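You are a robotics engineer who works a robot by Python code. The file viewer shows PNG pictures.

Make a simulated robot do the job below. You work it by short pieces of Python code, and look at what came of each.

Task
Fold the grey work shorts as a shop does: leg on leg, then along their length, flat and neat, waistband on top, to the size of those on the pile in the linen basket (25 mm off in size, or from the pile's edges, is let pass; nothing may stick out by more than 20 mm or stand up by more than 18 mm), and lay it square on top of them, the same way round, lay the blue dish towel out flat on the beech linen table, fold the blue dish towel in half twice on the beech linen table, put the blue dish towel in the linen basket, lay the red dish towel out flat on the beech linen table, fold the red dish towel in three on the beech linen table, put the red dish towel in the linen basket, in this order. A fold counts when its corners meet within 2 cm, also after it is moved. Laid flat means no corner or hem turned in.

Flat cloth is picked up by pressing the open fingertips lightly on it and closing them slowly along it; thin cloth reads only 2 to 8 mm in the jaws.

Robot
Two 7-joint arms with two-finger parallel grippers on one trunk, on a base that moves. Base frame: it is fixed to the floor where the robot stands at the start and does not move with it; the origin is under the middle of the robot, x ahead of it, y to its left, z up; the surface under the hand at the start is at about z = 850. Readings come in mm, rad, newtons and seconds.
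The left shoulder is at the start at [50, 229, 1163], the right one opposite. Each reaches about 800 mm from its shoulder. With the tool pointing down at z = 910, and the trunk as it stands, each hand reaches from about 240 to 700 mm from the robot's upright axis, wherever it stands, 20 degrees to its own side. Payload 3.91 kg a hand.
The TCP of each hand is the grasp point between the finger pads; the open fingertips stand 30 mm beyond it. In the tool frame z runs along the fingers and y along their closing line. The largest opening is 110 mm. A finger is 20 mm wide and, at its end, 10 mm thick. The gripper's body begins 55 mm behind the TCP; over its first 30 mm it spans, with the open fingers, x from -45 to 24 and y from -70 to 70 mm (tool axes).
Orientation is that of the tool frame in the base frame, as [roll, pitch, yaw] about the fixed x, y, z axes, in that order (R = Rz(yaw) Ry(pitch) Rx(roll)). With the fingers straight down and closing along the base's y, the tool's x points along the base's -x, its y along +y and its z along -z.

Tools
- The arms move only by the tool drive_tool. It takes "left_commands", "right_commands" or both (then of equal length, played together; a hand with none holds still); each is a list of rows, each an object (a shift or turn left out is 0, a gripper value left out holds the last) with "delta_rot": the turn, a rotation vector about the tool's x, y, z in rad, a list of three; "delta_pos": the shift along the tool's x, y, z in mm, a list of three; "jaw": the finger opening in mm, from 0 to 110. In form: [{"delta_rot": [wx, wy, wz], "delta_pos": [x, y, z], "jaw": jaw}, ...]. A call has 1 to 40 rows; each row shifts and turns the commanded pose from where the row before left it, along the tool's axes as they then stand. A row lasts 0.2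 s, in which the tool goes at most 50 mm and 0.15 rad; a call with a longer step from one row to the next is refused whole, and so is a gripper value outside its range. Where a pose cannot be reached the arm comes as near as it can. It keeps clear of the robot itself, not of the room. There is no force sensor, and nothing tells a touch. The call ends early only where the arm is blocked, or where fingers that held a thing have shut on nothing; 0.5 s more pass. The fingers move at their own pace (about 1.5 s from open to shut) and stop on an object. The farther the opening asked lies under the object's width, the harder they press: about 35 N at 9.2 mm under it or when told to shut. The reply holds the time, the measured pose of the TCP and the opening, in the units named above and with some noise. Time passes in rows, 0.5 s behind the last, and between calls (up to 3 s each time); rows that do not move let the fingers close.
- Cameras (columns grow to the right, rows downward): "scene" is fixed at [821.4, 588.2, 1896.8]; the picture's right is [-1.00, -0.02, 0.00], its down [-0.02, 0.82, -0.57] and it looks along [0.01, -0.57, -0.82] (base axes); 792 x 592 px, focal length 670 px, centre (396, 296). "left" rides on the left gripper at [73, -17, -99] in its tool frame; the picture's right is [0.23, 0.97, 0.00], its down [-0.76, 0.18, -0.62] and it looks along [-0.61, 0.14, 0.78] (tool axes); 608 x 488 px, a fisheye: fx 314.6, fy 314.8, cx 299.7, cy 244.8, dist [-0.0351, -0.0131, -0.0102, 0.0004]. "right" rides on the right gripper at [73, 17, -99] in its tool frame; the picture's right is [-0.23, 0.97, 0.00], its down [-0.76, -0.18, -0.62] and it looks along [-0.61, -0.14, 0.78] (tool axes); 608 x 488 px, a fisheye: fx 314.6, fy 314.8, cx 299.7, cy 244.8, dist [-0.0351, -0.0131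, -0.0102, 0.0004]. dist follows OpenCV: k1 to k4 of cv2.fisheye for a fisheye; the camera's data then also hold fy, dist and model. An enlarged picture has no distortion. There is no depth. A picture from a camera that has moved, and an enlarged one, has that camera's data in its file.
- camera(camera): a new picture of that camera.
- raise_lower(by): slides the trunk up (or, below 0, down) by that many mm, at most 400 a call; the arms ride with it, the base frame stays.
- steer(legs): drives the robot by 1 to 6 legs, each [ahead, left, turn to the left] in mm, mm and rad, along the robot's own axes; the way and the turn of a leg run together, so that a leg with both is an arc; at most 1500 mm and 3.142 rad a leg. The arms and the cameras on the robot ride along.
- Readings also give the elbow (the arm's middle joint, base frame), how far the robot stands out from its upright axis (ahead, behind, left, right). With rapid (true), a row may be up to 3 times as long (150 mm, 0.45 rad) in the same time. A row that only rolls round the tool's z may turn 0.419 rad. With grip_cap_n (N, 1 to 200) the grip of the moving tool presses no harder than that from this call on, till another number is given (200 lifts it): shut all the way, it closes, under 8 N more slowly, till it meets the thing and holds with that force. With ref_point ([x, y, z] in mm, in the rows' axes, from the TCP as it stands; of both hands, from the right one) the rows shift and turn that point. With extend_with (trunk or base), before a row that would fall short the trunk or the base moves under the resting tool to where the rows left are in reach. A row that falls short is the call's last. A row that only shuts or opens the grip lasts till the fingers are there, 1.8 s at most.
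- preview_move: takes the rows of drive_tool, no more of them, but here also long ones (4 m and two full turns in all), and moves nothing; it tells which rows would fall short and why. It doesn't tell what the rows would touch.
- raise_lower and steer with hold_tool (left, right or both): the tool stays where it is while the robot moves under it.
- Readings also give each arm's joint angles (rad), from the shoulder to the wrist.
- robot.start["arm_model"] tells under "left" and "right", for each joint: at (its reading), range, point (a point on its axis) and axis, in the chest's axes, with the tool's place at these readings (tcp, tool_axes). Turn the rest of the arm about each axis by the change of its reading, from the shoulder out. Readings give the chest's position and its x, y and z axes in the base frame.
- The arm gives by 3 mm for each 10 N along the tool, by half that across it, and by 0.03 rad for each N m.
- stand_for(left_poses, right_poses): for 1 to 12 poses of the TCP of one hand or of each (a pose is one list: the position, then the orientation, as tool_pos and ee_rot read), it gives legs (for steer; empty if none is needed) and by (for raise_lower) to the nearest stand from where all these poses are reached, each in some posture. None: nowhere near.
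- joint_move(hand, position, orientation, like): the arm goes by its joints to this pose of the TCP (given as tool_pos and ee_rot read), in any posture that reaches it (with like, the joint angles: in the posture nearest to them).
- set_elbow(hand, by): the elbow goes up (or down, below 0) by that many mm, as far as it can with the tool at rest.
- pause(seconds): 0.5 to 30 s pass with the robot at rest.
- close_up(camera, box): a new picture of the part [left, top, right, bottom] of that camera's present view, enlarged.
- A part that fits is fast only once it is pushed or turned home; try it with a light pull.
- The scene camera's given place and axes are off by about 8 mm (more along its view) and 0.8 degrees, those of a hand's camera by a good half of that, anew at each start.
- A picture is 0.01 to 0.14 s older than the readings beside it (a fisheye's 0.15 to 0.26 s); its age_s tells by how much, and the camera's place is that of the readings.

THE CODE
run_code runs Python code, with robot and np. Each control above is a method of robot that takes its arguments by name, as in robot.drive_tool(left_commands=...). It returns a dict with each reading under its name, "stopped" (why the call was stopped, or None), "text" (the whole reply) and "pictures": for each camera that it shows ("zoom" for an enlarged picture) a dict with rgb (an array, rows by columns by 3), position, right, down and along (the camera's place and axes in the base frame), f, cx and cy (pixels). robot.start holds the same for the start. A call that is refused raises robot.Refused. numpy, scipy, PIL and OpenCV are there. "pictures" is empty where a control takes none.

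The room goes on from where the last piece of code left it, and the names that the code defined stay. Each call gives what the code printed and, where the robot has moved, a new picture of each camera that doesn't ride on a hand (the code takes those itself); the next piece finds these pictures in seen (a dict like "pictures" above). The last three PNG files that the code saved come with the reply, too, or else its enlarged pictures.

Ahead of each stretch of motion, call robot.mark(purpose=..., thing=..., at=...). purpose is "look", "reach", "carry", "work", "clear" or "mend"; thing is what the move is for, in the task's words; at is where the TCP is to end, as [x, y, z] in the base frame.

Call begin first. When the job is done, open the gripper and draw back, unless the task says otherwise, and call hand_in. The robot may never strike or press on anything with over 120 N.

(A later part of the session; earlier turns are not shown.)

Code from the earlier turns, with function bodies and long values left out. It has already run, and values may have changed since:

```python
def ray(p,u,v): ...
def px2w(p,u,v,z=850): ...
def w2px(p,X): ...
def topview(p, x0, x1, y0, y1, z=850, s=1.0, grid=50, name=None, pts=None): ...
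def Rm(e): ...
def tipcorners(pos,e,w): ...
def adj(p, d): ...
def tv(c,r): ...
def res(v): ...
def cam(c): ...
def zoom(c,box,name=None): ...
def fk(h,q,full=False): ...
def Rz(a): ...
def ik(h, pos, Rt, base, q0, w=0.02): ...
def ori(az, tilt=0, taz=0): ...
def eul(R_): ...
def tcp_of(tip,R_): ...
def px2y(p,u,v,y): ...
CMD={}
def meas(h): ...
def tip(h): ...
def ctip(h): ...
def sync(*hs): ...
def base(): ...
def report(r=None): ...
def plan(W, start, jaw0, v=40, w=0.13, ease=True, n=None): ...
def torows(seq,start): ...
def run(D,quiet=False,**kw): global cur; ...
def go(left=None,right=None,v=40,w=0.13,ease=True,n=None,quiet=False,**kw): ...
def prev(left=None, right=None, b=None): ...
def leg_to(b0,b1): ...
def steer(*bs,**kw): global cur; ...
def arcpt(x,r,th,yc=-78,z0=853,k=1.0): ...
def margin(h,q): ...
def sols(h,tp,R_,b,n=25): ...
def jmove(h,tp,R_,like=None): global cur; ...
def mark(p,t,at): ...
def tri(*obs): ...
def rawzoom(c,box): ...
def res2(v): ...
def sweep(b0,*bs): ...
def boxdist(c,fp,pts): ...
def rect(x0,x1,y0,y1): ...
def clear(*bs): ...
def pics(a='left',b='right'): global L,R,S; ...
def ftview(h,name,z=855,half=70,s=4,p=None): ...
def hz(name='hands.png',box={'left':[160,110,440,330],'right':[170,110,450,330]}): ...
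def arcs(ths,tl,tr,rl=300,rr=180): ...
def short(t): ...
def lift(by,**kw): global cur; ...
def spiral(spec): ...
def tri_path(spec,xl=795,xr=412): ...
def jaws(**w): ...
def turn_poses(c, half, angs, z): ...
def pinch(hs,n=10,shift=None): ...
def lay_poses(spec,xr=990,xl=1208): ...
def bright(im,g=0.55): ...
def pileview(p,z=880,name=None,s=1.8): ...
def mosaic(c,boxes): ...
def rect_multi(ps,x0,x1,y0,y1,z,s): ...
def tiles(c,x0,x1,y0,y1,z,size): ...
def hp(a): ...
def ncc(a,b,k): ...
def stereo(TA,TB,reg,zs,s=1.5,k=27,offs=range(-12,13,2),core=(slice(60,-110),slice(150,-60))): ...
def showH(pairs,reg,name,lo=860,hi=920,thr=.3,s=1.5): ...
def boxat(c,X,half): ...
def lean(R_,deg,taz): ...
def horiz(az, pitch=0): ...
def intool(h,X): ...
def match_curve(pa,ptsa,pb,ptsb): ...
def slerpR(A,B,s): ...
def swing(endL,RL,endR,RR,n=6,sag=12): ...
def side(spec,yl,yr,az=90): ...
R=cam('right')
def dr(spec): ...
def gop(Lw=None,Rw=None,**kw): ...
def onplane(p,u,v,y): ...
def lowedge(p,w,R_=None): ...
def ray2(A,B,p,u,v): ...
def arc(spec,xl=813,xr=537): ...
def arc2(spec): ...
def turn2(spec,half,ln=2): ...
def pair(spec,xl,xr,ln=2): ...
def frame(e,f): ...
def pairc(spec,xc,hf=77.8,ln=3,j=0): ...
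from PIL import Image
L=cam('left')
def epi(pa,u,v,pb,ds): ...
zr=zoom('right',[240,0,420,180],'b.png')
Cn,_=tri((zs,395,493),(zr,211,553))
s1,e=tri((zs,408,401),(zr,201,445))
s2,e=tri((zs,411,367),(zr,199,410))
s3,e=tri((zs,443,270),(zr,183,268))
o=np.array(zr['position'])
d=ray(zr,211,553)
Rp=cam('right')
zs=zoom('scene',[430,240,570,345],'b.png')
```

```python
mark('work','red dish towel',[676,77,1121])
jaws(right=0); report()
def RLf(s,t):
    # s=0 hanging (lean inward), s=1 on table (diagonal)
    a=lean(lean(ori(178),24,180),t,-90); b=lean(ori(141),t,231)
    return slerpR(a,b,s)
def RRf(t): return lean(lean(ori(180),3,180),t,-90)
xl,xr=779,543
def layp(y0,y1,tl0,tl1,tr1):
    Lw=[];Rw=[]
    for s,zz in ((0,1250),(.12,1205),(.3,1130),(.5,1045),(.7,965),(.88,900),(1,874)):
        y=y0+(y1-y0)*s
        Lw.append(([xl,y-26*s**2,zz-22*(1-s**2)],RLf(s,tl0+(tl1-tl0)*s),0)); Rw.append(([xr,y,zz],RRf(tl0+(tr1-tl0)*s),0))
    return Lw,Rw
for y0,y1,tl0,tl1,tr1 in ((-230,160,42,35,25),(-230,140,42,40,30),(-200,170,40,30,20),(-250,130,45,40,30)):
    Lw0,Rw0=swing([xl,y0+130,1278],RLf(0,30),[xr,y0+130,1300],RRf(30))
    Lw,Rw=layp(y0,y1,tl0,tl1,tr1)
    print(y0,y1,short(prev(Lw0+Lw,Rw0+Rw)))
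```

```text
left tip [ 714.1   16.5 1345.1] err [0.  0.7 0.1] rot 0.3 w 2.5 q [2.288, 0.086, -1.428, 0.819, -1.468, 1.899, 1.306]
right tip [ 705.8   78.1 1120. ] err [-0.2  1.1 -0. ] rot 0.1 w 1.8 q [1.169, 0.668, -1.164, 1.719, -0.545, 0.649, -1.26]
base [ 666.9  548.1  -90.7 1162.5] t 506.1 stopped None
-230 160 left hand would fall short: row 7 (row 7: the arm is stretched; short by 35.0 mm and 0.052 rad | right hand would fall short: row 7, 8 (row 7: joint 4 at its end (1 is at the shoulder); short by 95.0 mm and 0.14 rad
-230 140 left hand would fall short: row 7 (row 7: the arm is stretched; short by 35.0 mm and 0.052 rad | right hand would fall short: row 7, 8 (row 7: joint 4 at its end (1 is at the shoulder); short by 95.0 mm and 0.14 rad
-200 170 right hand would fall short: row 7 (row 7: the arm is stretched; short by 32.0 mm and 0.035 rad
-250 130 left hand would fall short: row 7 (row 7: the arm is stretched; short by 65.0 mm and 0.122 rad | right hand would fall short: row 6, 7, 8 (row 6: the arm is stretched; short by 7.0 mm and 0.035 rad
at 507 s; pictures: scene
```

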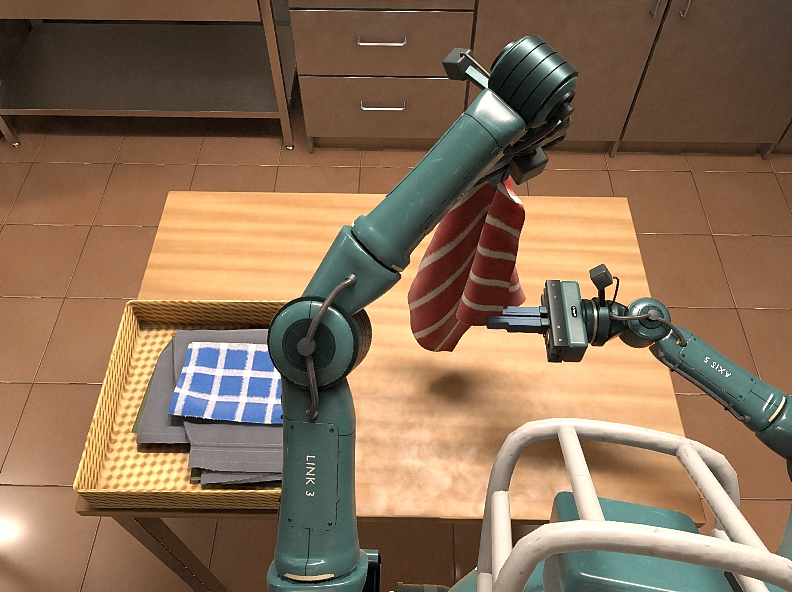

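```python
for y0,y1,tl0,tl1,tr1 in ((-230,170,58,35,25),(-250,160,62,35,25),(-260,150,68,38,28),(-220,180,55,30,20)):
    Lw0,Rw0=swing([xl,y0+110,1278],RLf(0,tl0-12),[xr,y0+110,1300],RRf(tl0-12))
    Lw,Rw=layp(y0,y1,tl0,tl1,tr1)
    print(y0,y1,short(prev(Lw0+Lw,Rw0+Rw)))
```

```text
-230 170 every row is in reach
-250 160 every row is in reach
-260 150 every row is in reach
-220 180 every row is in reach
at 507 s; pictures: scene
```

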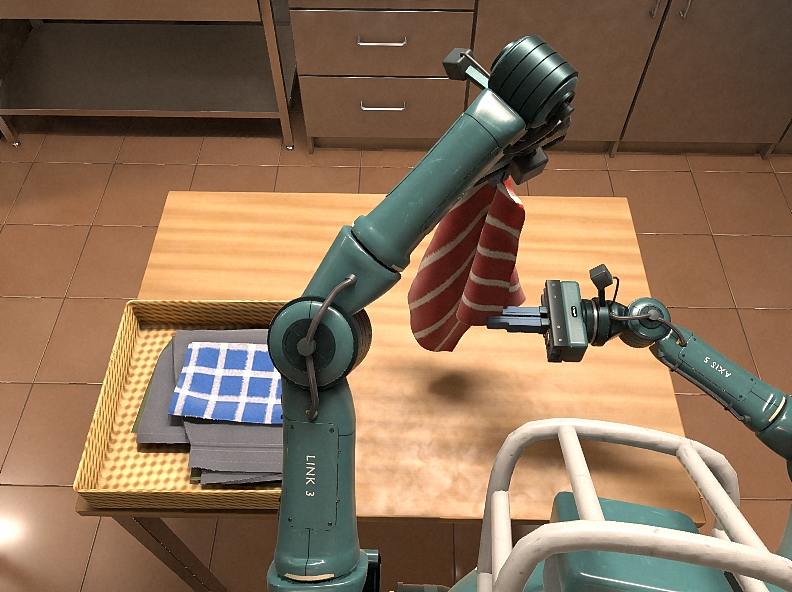

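```python
xl,xr=777,546
mark('work','red dish towel',[xl,-130,1295])
Lw0,Rw0=swing([xl,-150,1278],RLf(0,50),[xr,-150,1300],RRf(50))
gop(Lw0,Rw0,v=35,w=0.11)
pics()
zs=zoom('scene',[400,30,680,240],'a.png')
```

```text
left tip [ 776.7 -149.1 1277.9] err [-0.3  0.9 -0.1] rot 0.2 w 2.3 q [1.922, 0.459, -1.34, 1.042, -1.593, 1.124, 1.993]
right tip [ 546.  -148.9 1300.4] err [0.  1.1 0.4] rot 0.2 w 1.8 q [2.21, 0.192, -1.84, 0.873, -1.58, 1.213, -0.86]
base [ 666.6  548.1  -90.7 1162.9] t 510.6 stopped None
at 512 s; pictures: scene, hands.png, a.png
```

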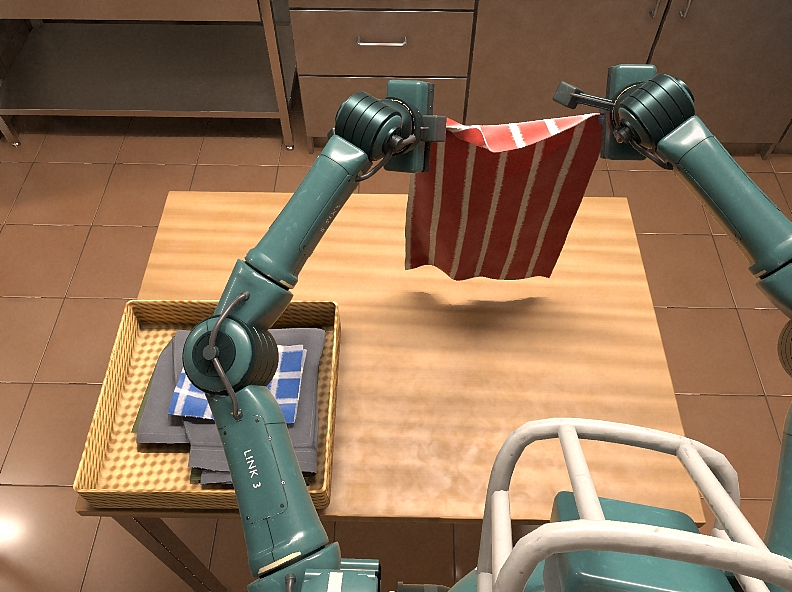

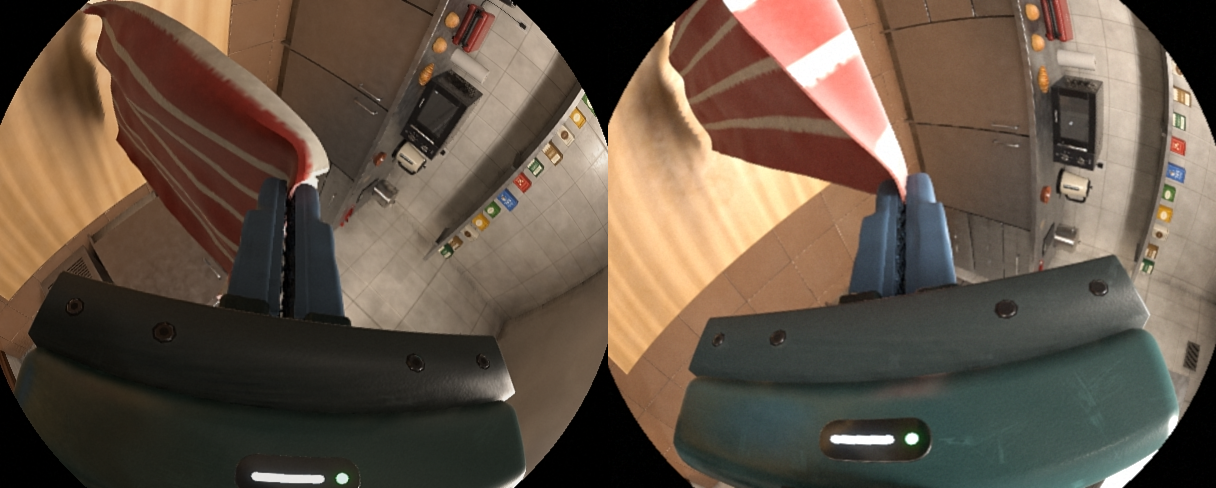

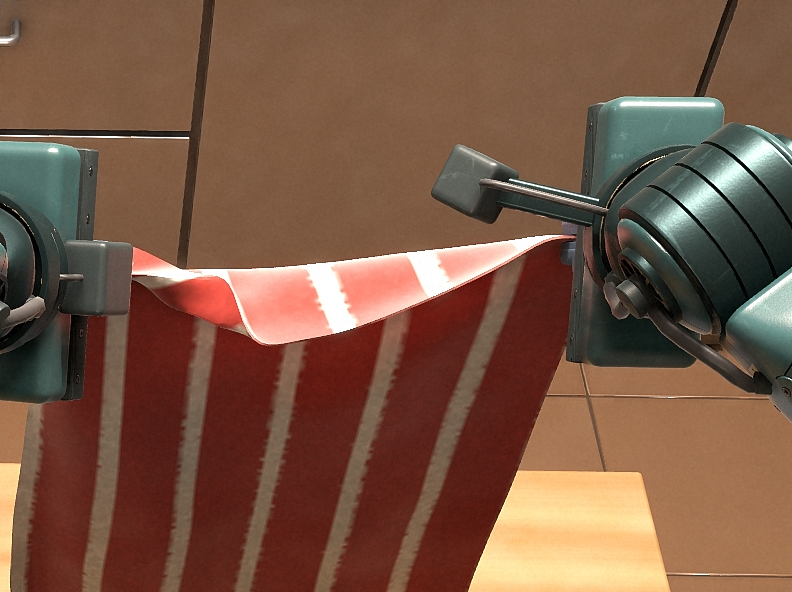

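```python
pics()
zs=zoom('scene',[390,180,590,330],'a.png')
zr=zoom('right',[20,20,200,180],'b.png')
```

```text
at 513 s; pictures: hands.png, a.png, b.png
```

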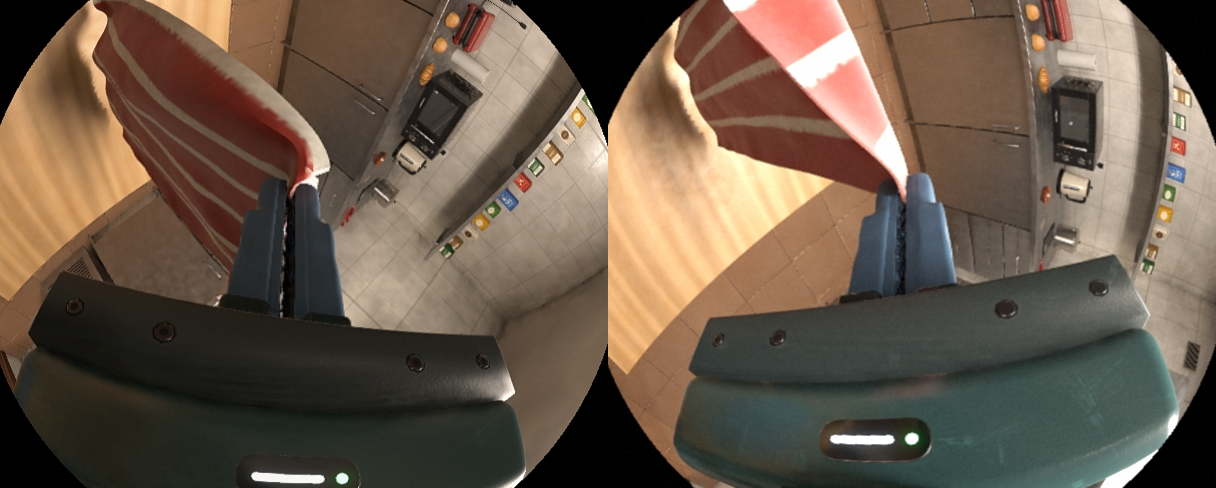

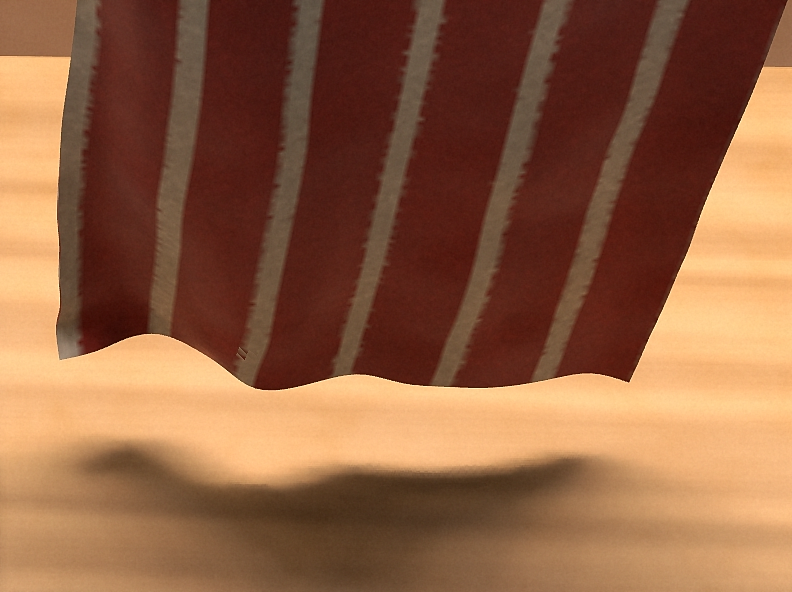

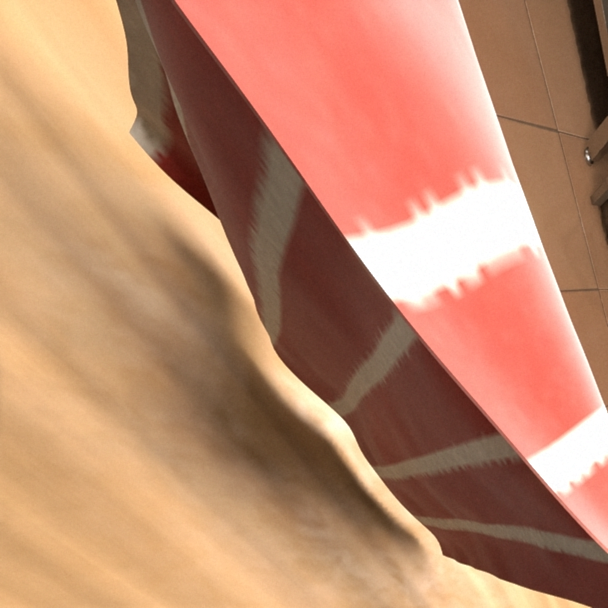

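```python
report()
print(tri((zs,630,382),(zr,442,554)), tri((zs,60,359),(zr,130,132)))
print(ctip('left'),ctip('right'),xl,xr)
```

```text
left tip [ 776.7 -149.1 1277.9] err [-0.3  0.9 -0.1] rot 0.2 w 2.3 q [1.922, 0.459, -1.34, 1.042, -1.593, 1.124, 1.993]
right tip [ 546.  -148.9 1300.4] err [0.  1.1 0.4] rot 0.2 w 1.8 q [2.21, 0.192, -1.84, 0.873, -1.58, 1.213, -0.86]
base [ 666.6  548.1  -90.7 1162.9] t 510.6 stopped None
(array([ 547.4, -161.7,  910.7]), array([0.2, 0.2])) (array([ 815.2, -153.6,  932.8]), array([1., 1.]))
[ 777. -150. 1278.] [ 546. -150. 1300.] 777 546
at 513 s; pictures: none, as the robot has not moved
```

```python
xl,xr=778,545.5
spec=[(-215,1290,58,0),(-252,1266,62,0),(-238,1238,61,.04),(-190,1188,57,.15),(-115,1113,50,.33),(-35,1038,44,.52),(45,965,38,.7),(120,908,32,.88),(160,888,28,1)]
Lw=[];Rw=[]
for y,z,t,s in spec:
    a=np.radians(90*s**1.5)
    Lw.append(([xl,y-32*np.sin(a),z-32*np.cos(a)],RLf(s,max(t,35)),0)); Rw.append(([xr,y,z],RRf(t),0))
mark('work','red dish towel',[xl,140,905])
ok=gop(Lw,Rw,v=32,w=0.1)
pics()
zs=zoom('scene',[380,220,640,480],'a.png')
```

```text
left tip [777.1 129.5 889. ] err [-0.9  1.5  1. ] rot 0.4 w 2.3 q [1.389, 0.986, -1.742, 2.299, -2.323, 0.956, 2.438]
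right tip [546.3 160.3 888.7] err [0.8 0.3 0.7] rot 0.4 w 1.8 q [1.909, 0.471, -2.234, 2.332, -2.199, 1.213, 0.452]
base [ 666.7  548.1  -90.7 1163.1] t 518.5 stopped None
at 519 s; pictures: scene, hands.png, a.png
```

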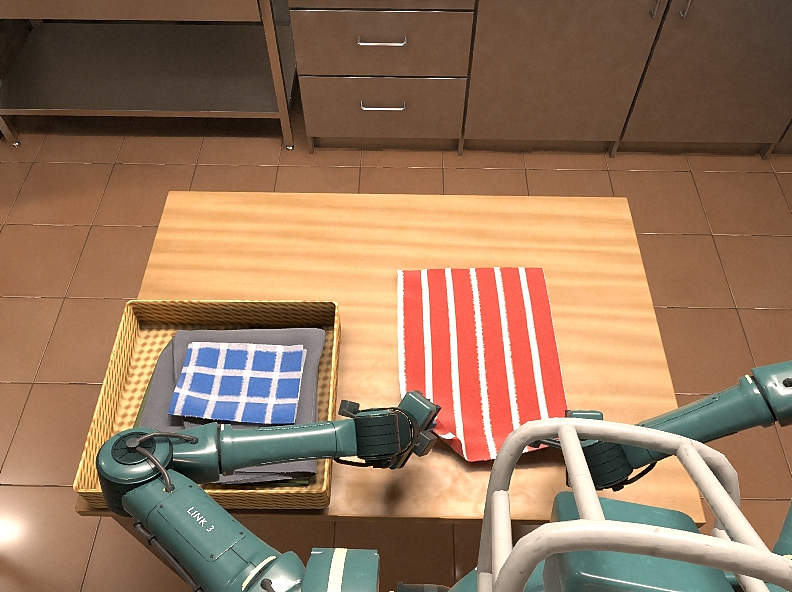

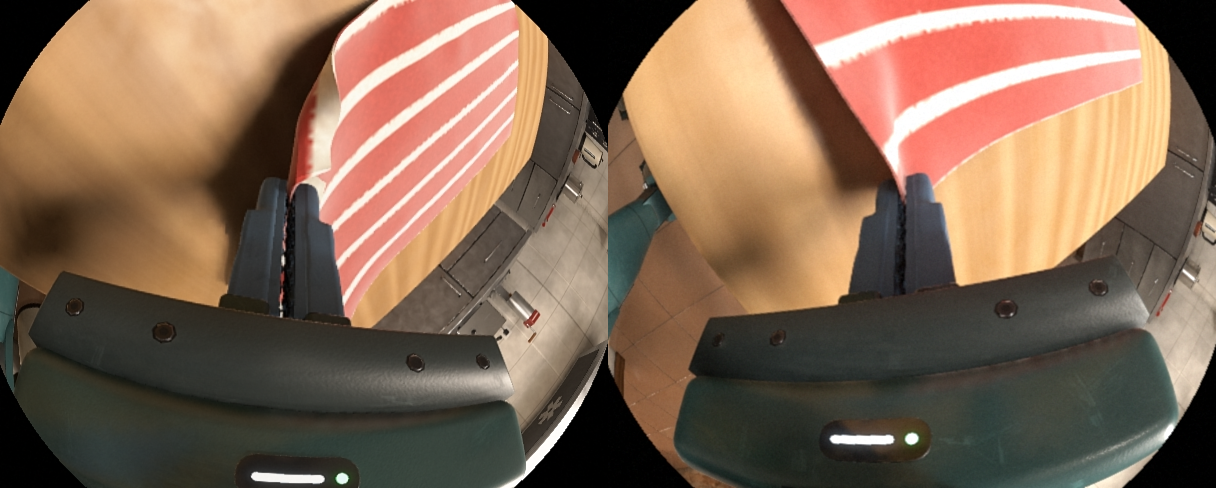

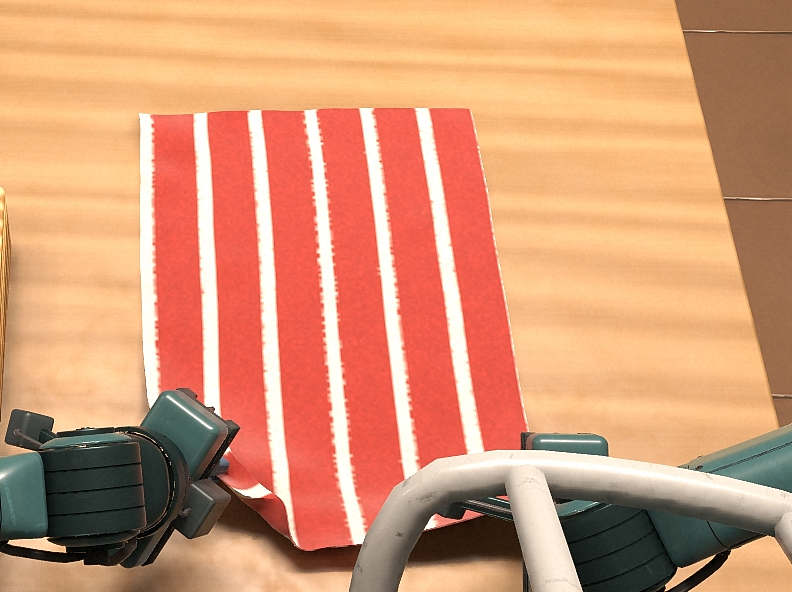

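```python
mark('work','red dish towel',[xl,146,900])
gop([([xl+1,131,876],RLf(1,35),0)],[([xr,164,872],RRf(27),0)],v=10,quiet=True)
mark('clear','red dish towel',[xl+40,200,960])
jaws(left=40,right=24); report()
pics()
zs=zoom('scene',[385,370,505,480],'a.png')
```

```text
left tip [777.7 133.1 876.6] err [-1.3  2.1  0.6] rot 0.4 w 40.5 q [1.351, 0.986, -1.751, 2.295, -2.372, 0.944, 2.452]
right tip [546.7 163.6 872.5] err [ 1.2 -0.4  0.5] rot 0.3 w 23.9 q [1.868, 0.463, -2.248, 2.313, -2.224, 1.204, 0.459]
base [ 666.7  548.2  -90.7 1163.1] t 520.5 stopped None
at 521 s; pictures: scene, hands.png, a.png
```

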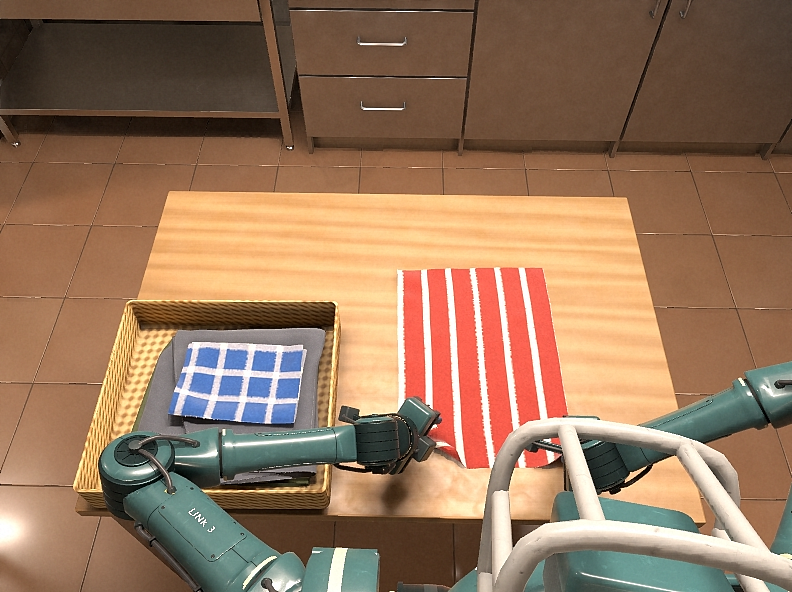

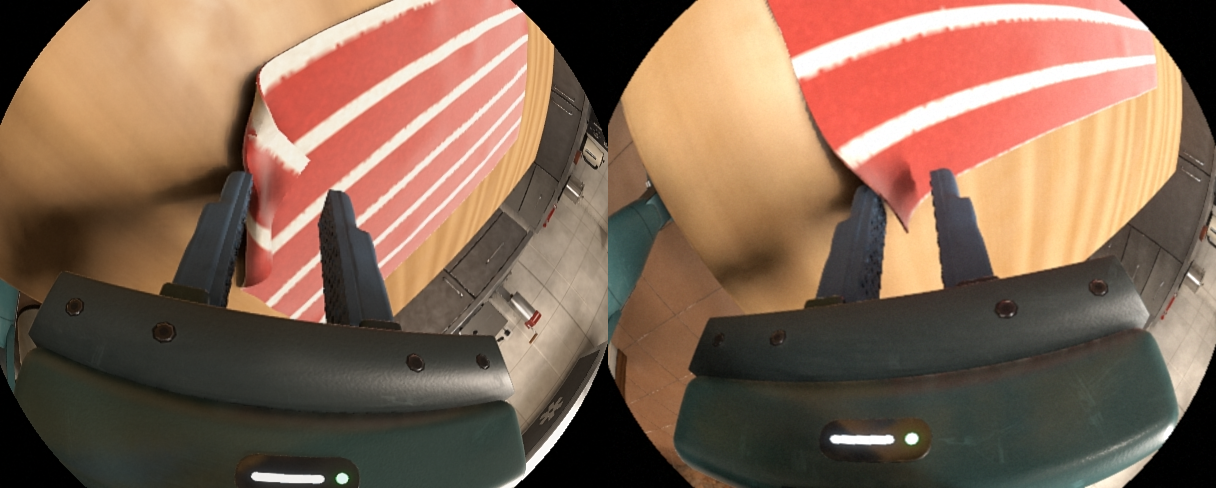

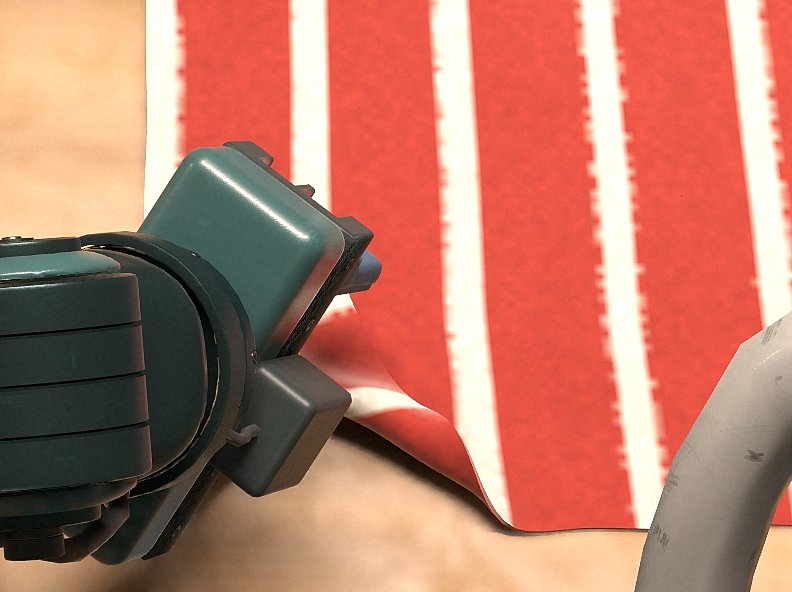

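```python
report()
zl=zoom('left',[220,40,380,300],'a.png')
o=np.array(L['position'])
for nm,(u,v) in dict(tipc=(309,162)).items():
    d=ray(L,u,v)
    for z in (900,890,880,870,860):
        X=px2w(L,u,v,z); print(nm,X.round(0),w2px(zs,X).round(0),intool('left',X))
print('roll ends',px2w(L,258,75,856).round(0),px2w(L,243,288,853).round(0),px2w(zs,512,530,853).round(0))
```

```text
left tip [777.7 133.1 876.6] err [-1.3  2.1  0.6] rot 0.4 w 40.5 q [1.351, 0.986, -1.751, 2.295, -2.372, 0.944, 2.452]
right tip [546.7 163.6 872.5] err [ 1.2 -0.4  0.5] rot 0.3 w 23.9 q [1.868, 0.463, -2.248, 2.313, -2.224, 1.204, 0.459]
base [ 666.7  548.2  -90.7 1163.1] t 520.5 stopped None
tipc [812. 124. 900.] [186. 265.] [ 32.2   1.8 -27.4]
tipc [802. 120. 890.] [219. 268.] [ 26.6   3.5 -13.9]
tipc [792. 117. 880.] [251. 272.] [21.   5.3 -0.5]
tipc [782. 113. 870.] [282. 275.] [15.4  7.  12.9]
tipc [771. 110. 860.] [313. 279.] [ 9.8  8.8 26.4]
roll ends [827. 111. 856.] [714. 185. 853.] [712. 188. 853.]
at 521 s; pictures: a.png
```

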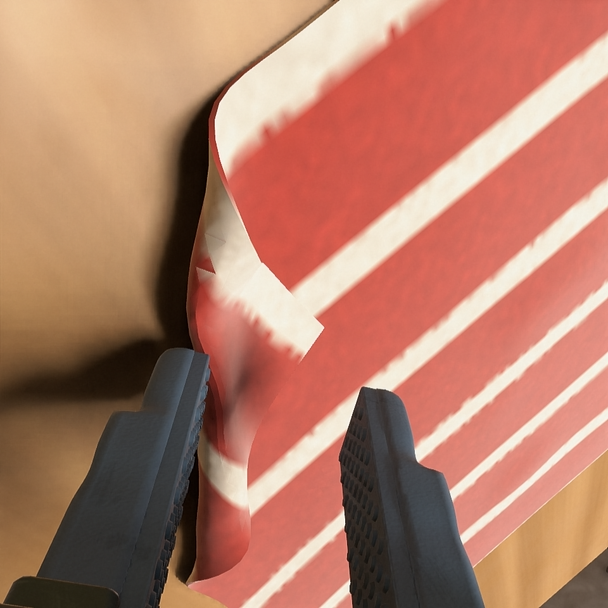

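```python
n_=np.array([.556,.831,0]); c0=np.array([768,109,0.])
Rv=lean(ori(146),2,56)
Lw=[(c0+n_*17+[0,0,876],slerpR(CMD['left'][1],Rv,.6),56),(c0+n_*15+[0,0,866],Rv,62),(c0+n_*17+[0,0,858],Rv,62),(c0+n_*45+[0,0,858],Rv,62),(c0+n_*85+[0,0,858.5],Rv,58),(c0+n_*112+[0,0,862],Rv,54),(c0+n_*120+[0,0,905],Rv,50)]
Rw=[([544,180,872],RRf(20),24),([541,195,874],RRf(14),24),([540,200,885],RRf(10),26),([540,200,905],RRf(7),32),([540,195,925],RRf(4),40),([540,190,935],RRf(2),46),([540,185,945],RRf(0),50)]
mark('work','red dish towel',c0+n_*120+[0,0,935])
ok=gop(Lw,Rw,v=14,w=0.12)
pics()
zs=zoom('scene',[380,250,640,500],'a.png')
```

```text
left tip [833.5 210.  905.8] err [-1.2  1.3  0.8] rot 0.2 w 49.5 q [1.607, 0.876, -1.756, 2.244, -1.627, 1.454, 2.36]
right tip [541.1 185.5 945.9] err [1.1 0.5 0.9] rot 0.2 w 49.0 q [2.032, 0.571, -2.072, 2.11, -1.354, 1.229, -0.185]
base [ 666.7  548.1  -90.7 1164.3] t 524.5 stopped None
at 524 s; pictures: scene, hands.png, a.png
```

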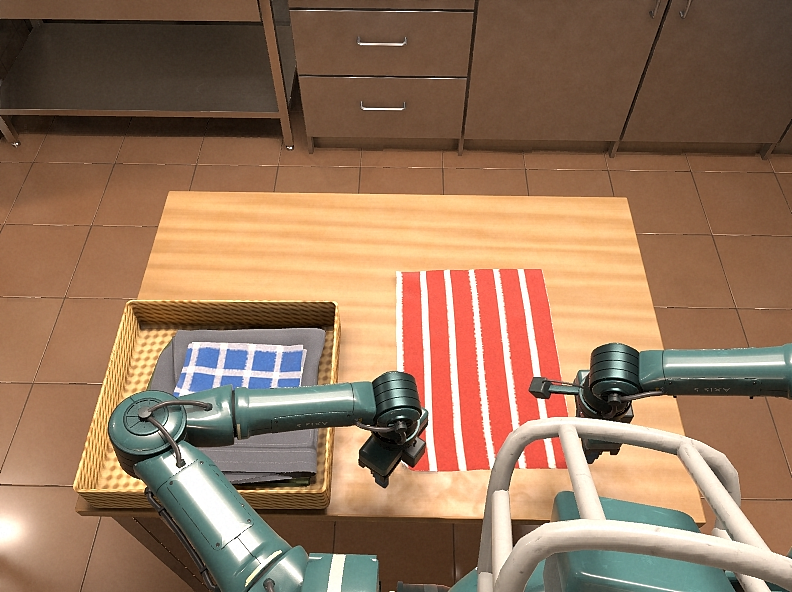

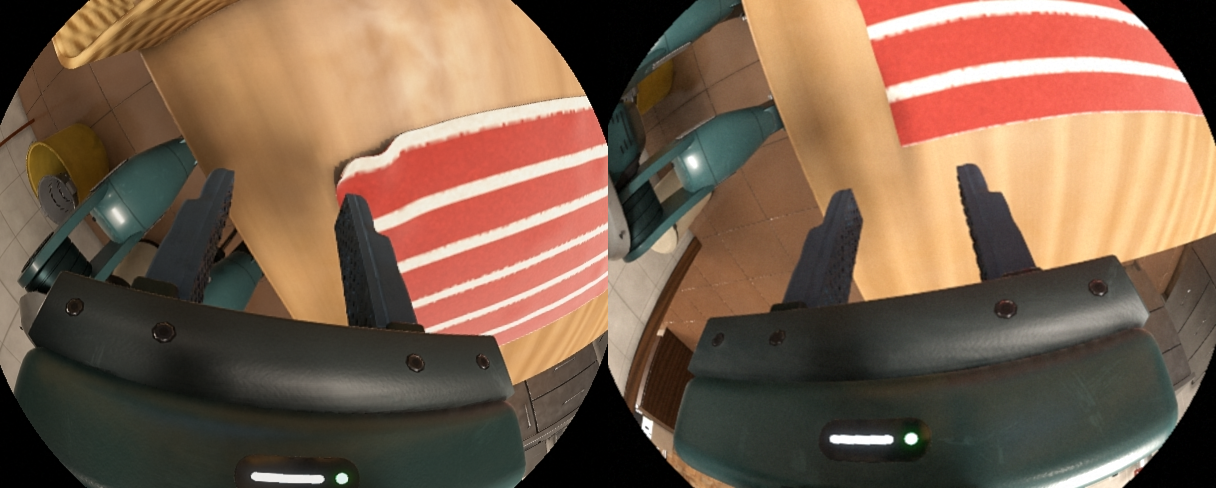

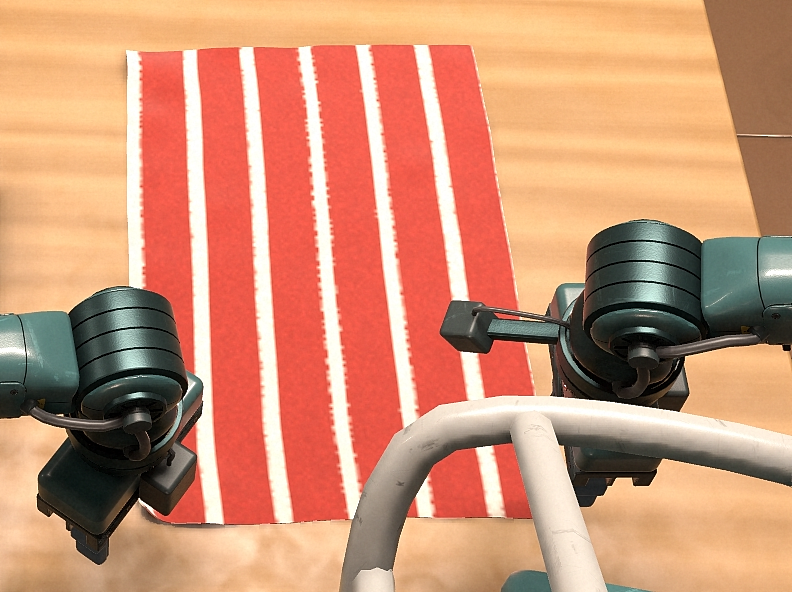

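```python
zl=zoom('left',[310,110,430,230],'a.png')
zs2=zoom('scene',[385,430,465,490],'b.png')
ftview('left','c.png',z=854,half=90,s=4,p=L);
```

```text
at 524 s; pictures: a.png, b.png, c.png
```

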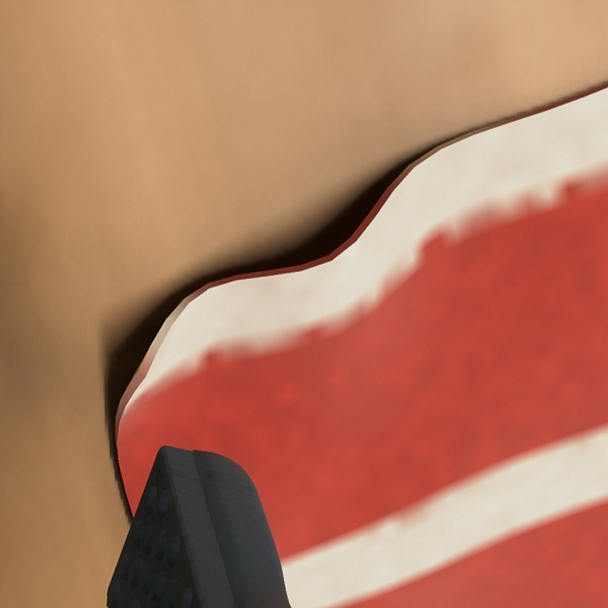

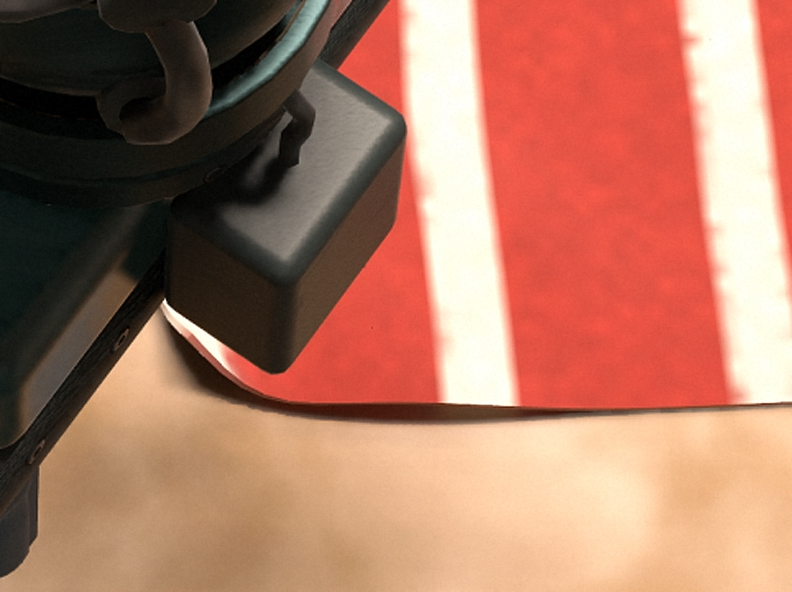

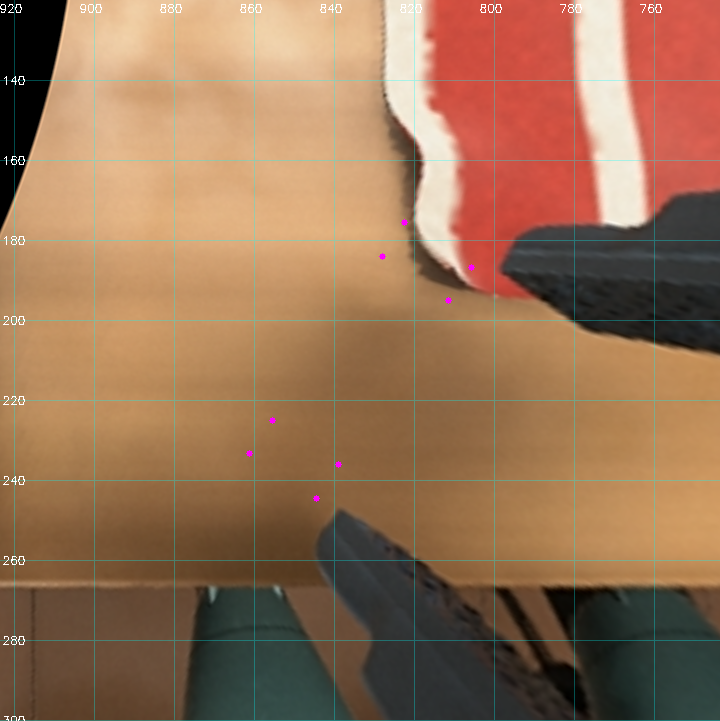

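```python
for (u,v) in ((182,302),(150,355),(120,418),(335,257)):
    print((u,v),[ (z,px2w(zl,u,v,z)[:2].round(0).tolist(),w2px(zs2,px2w(zl,u,v,z)).round(0).tolist()) for z in (852,858,864,870)])
S=cam('scene')
zs=zoom('scene',[380,250,640,500])
topview(zs,500,860,-260,230,z=852,s=1.8,grid=50,name='a.png');
```

```text
(182, 302) [(852, [818.0, 178.0], [167.0, 319.0]), (858, [820.0, 178.0], [151.0, 304.0]), (864, [823.0, 178.0], [134.0, 290.0]), (870, [826.0, 178.0], [118.0, 275.0])]
(150, 355) [(852, [812.0, 185.0], [202.0, 356.0]), (858, [815.0, 184.0], [185.0, 340.0]), (864, [818.0, 184.0], [168.0, 324.0]), (870, [820.0, 184.0], [150.0, 309.0])]
(120, 418) [(852, [804.0, 192.0], [250.0, 396.0]), (858, [807.0, 191.0], [231.0, 379.0]), (864, [810.0, 190.0], [213.0, 362.0]), (870, [813.0, 190.0], [194.0, 345.0])]
(335, 257) [(852, [817.0, 158.0], [174.0, 201.0]), (858, [819.0, 158.0], [158.0, 190.0]), (864, [822.0, 159.0], [142.0, 179.0]), (870, [825.0, 160.0], [126.0, 168.0])]
at 524 s; pictures: a.png
```

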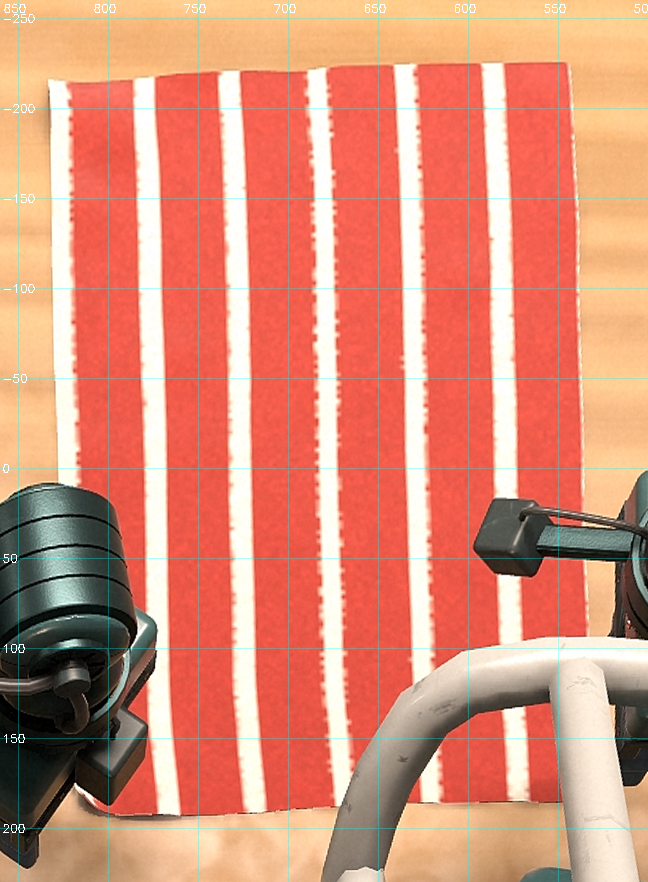

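```python
mark('work','red dish towel',[835,213,882])
o_=30*n_
Lw=[(np.array([812,156,875])+o_,Rv,50),(np.array([813,157,857])+o_,Rv,50),(np.array([816,175,856])+o_,Rv,50),(np.array([818,187,855.5])+o_,Rv,50),(np.array([818,187.5,850.5])+o_,Rv,50)]
gop(Lw,None,v=14)
robot.pause(seconds=1.0)
mark('clear','red dish towel',[835,205,950])
gop([(np.array([818,187,875])+o_,Rv,50),(np.array([812,175,925])+o_,lean(ori(152),1,56),50)],None,v=30)
pics()
zl=zoom('left',boxat('left',[818,180,855],55),'a.png')
zs2=zoom('scene',[385,430,465,490],'b.png')
```

```text
left tip [833.3 213.8 854. ] err [-1.4  1.4  3.5] rot 0.3 w 49.2 q [1.487, 0.859, -1.815, 2.217, -1.782, 1.382, 2.377]
right tip [541.1 185.7 946.2] err [1.1 0.7 1.2] rot 0.2 w 49.0 q [2.032, 0.571, -2.072, 2.11, -1.354, 1.229, -0.183]
base [ 666.8  548.4  -90.7 1164.5] t 526.4 stopped None
left tip [827.8 201.8 926.4] err [-0.9  1.9  1.4] rot 0.4 w 49.5 q [1.649, 0.857, -1.721, 2.225, -1.569, 1.484, 2.463]
right tip [541.1 185.5 945.9] err [1.1 0.5 0.9] rot 0.2 w 49.0 q [2.033, 0.572, -2.07, 2.11, -1.351, 1.23, -0.185]
base [ 666.8  548.2  -90.7 1163. ] t 528.9 stopped None
at 529 s; pictures: scene, hands.png, a.png, b.png
```

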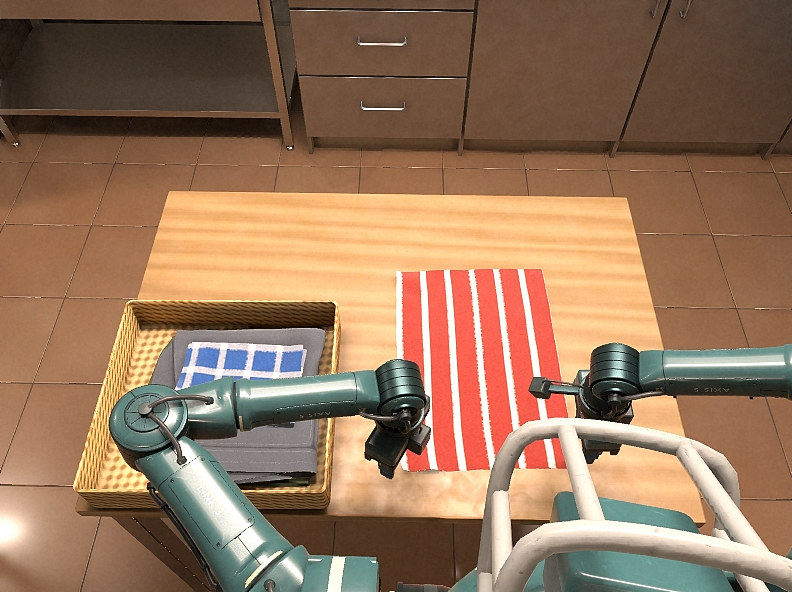

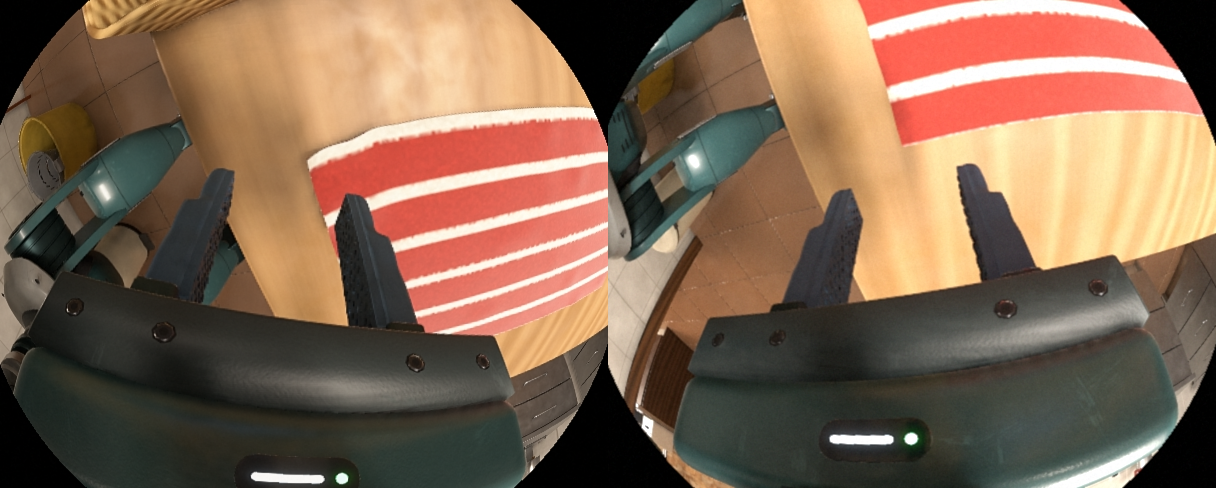

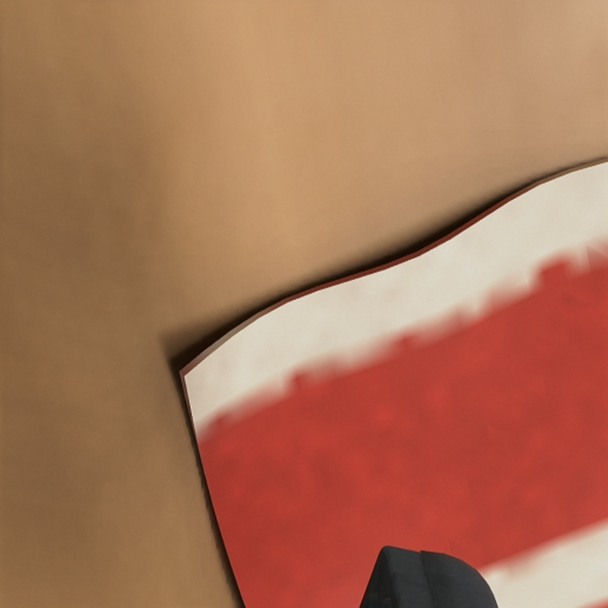

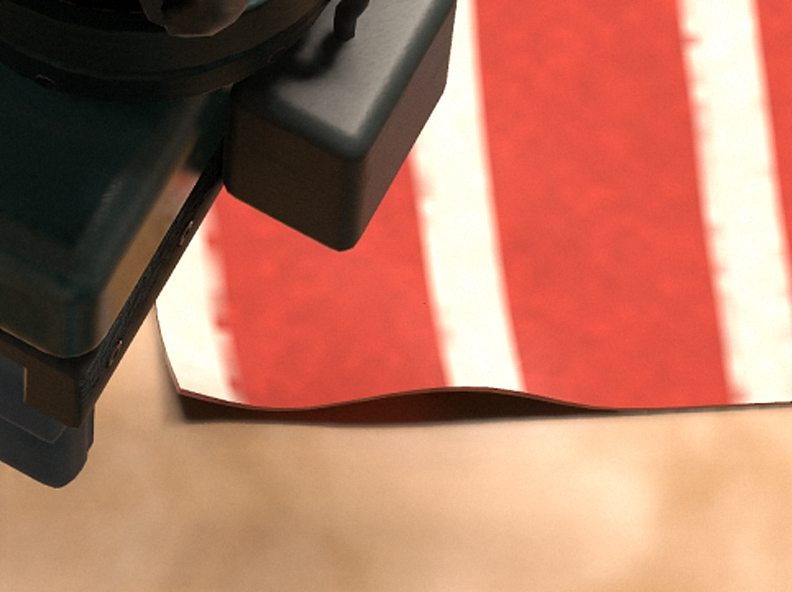

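```python
zl=zoom('left',[290,150,380,290],'a.png')
for z in (852,856,860,864): 
    X=px2w(zs2,470,387,z); print(z,X.round(0),w2px(zl,X).round(0))
zf=zoom('scene',[385,255,555,300],'b.png')
zr=zoom('right',[250,100,340,180],'c.png')
```

```text
852 [768. 189. 852.] [276. 290.]
856 [768. 191. 856.] [269. 303.]
860 [768. 192. 860.] [261. 316.]
864 [768. 194. 864.] [253. 330.]
at 529 s; pictures: a.png, b.png, c.png
```

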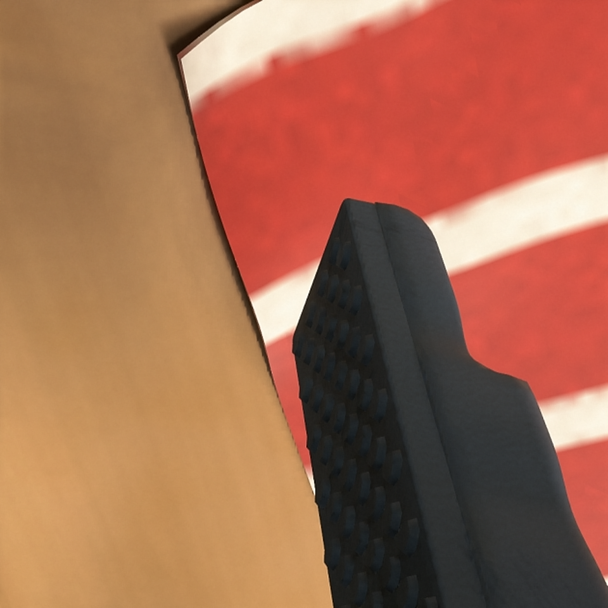

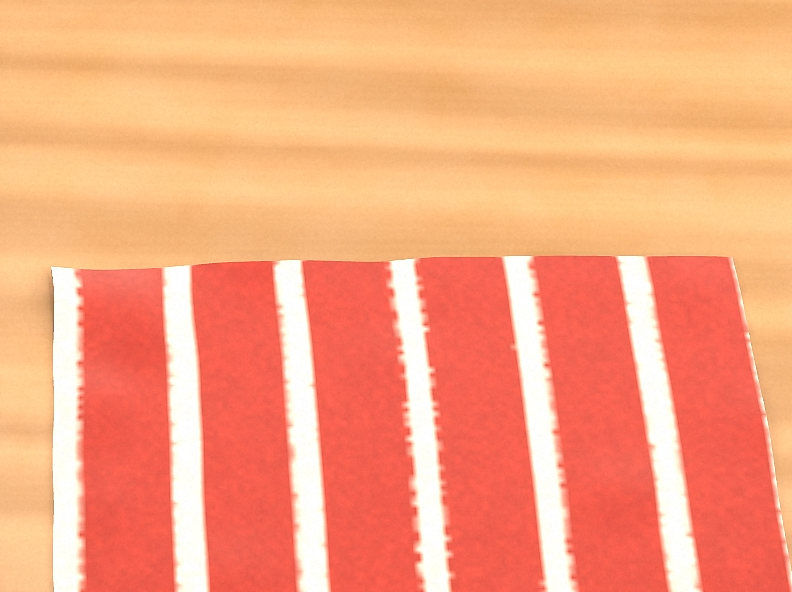

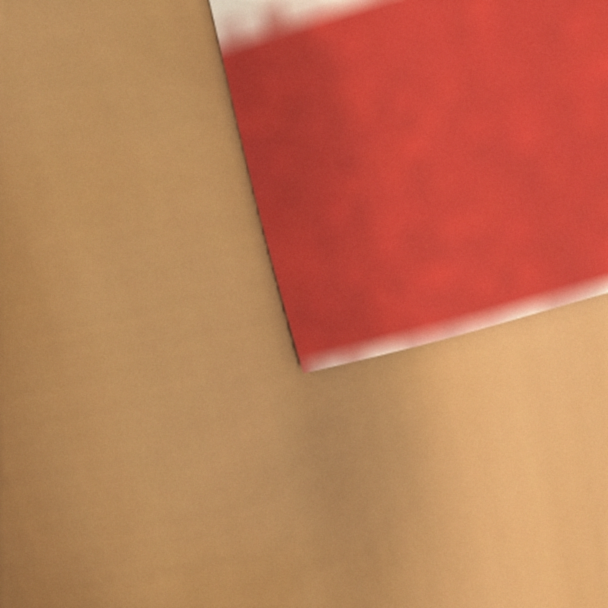

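```python
FL=px2w(zf,52,267,855);FR=px2w(zf,733,257,852);NRr=px2w(zr,303,372,852);NLl=px2w(zl,180,56,857);NLs=px2w(zs2,181,390,857)
print(FL.round(0),FR.round(0),'NR(hand)',NRr.round(0),'NL(hand)',NLl.round(0),'NL(scene)',NLs.round(0))
zn=zoom('scene',[500,440,590,490],'a.png')
topview(R,480,700,-100,230,z=852,s=2.5,grid=50,name='b.png');
topview(L,700,900,-100,230,z=852,s=2.5,grid=50,name='c.png');
```

```text
[ 833. -213.  855.] [ 543. -225.  852.] NR(hand) [525. 192. 852.] NL(hand) [816. 195. 857.] NL(scene) [815. 193. 857.]
at 529 s; pictures: a.png, b.png, c.png
```

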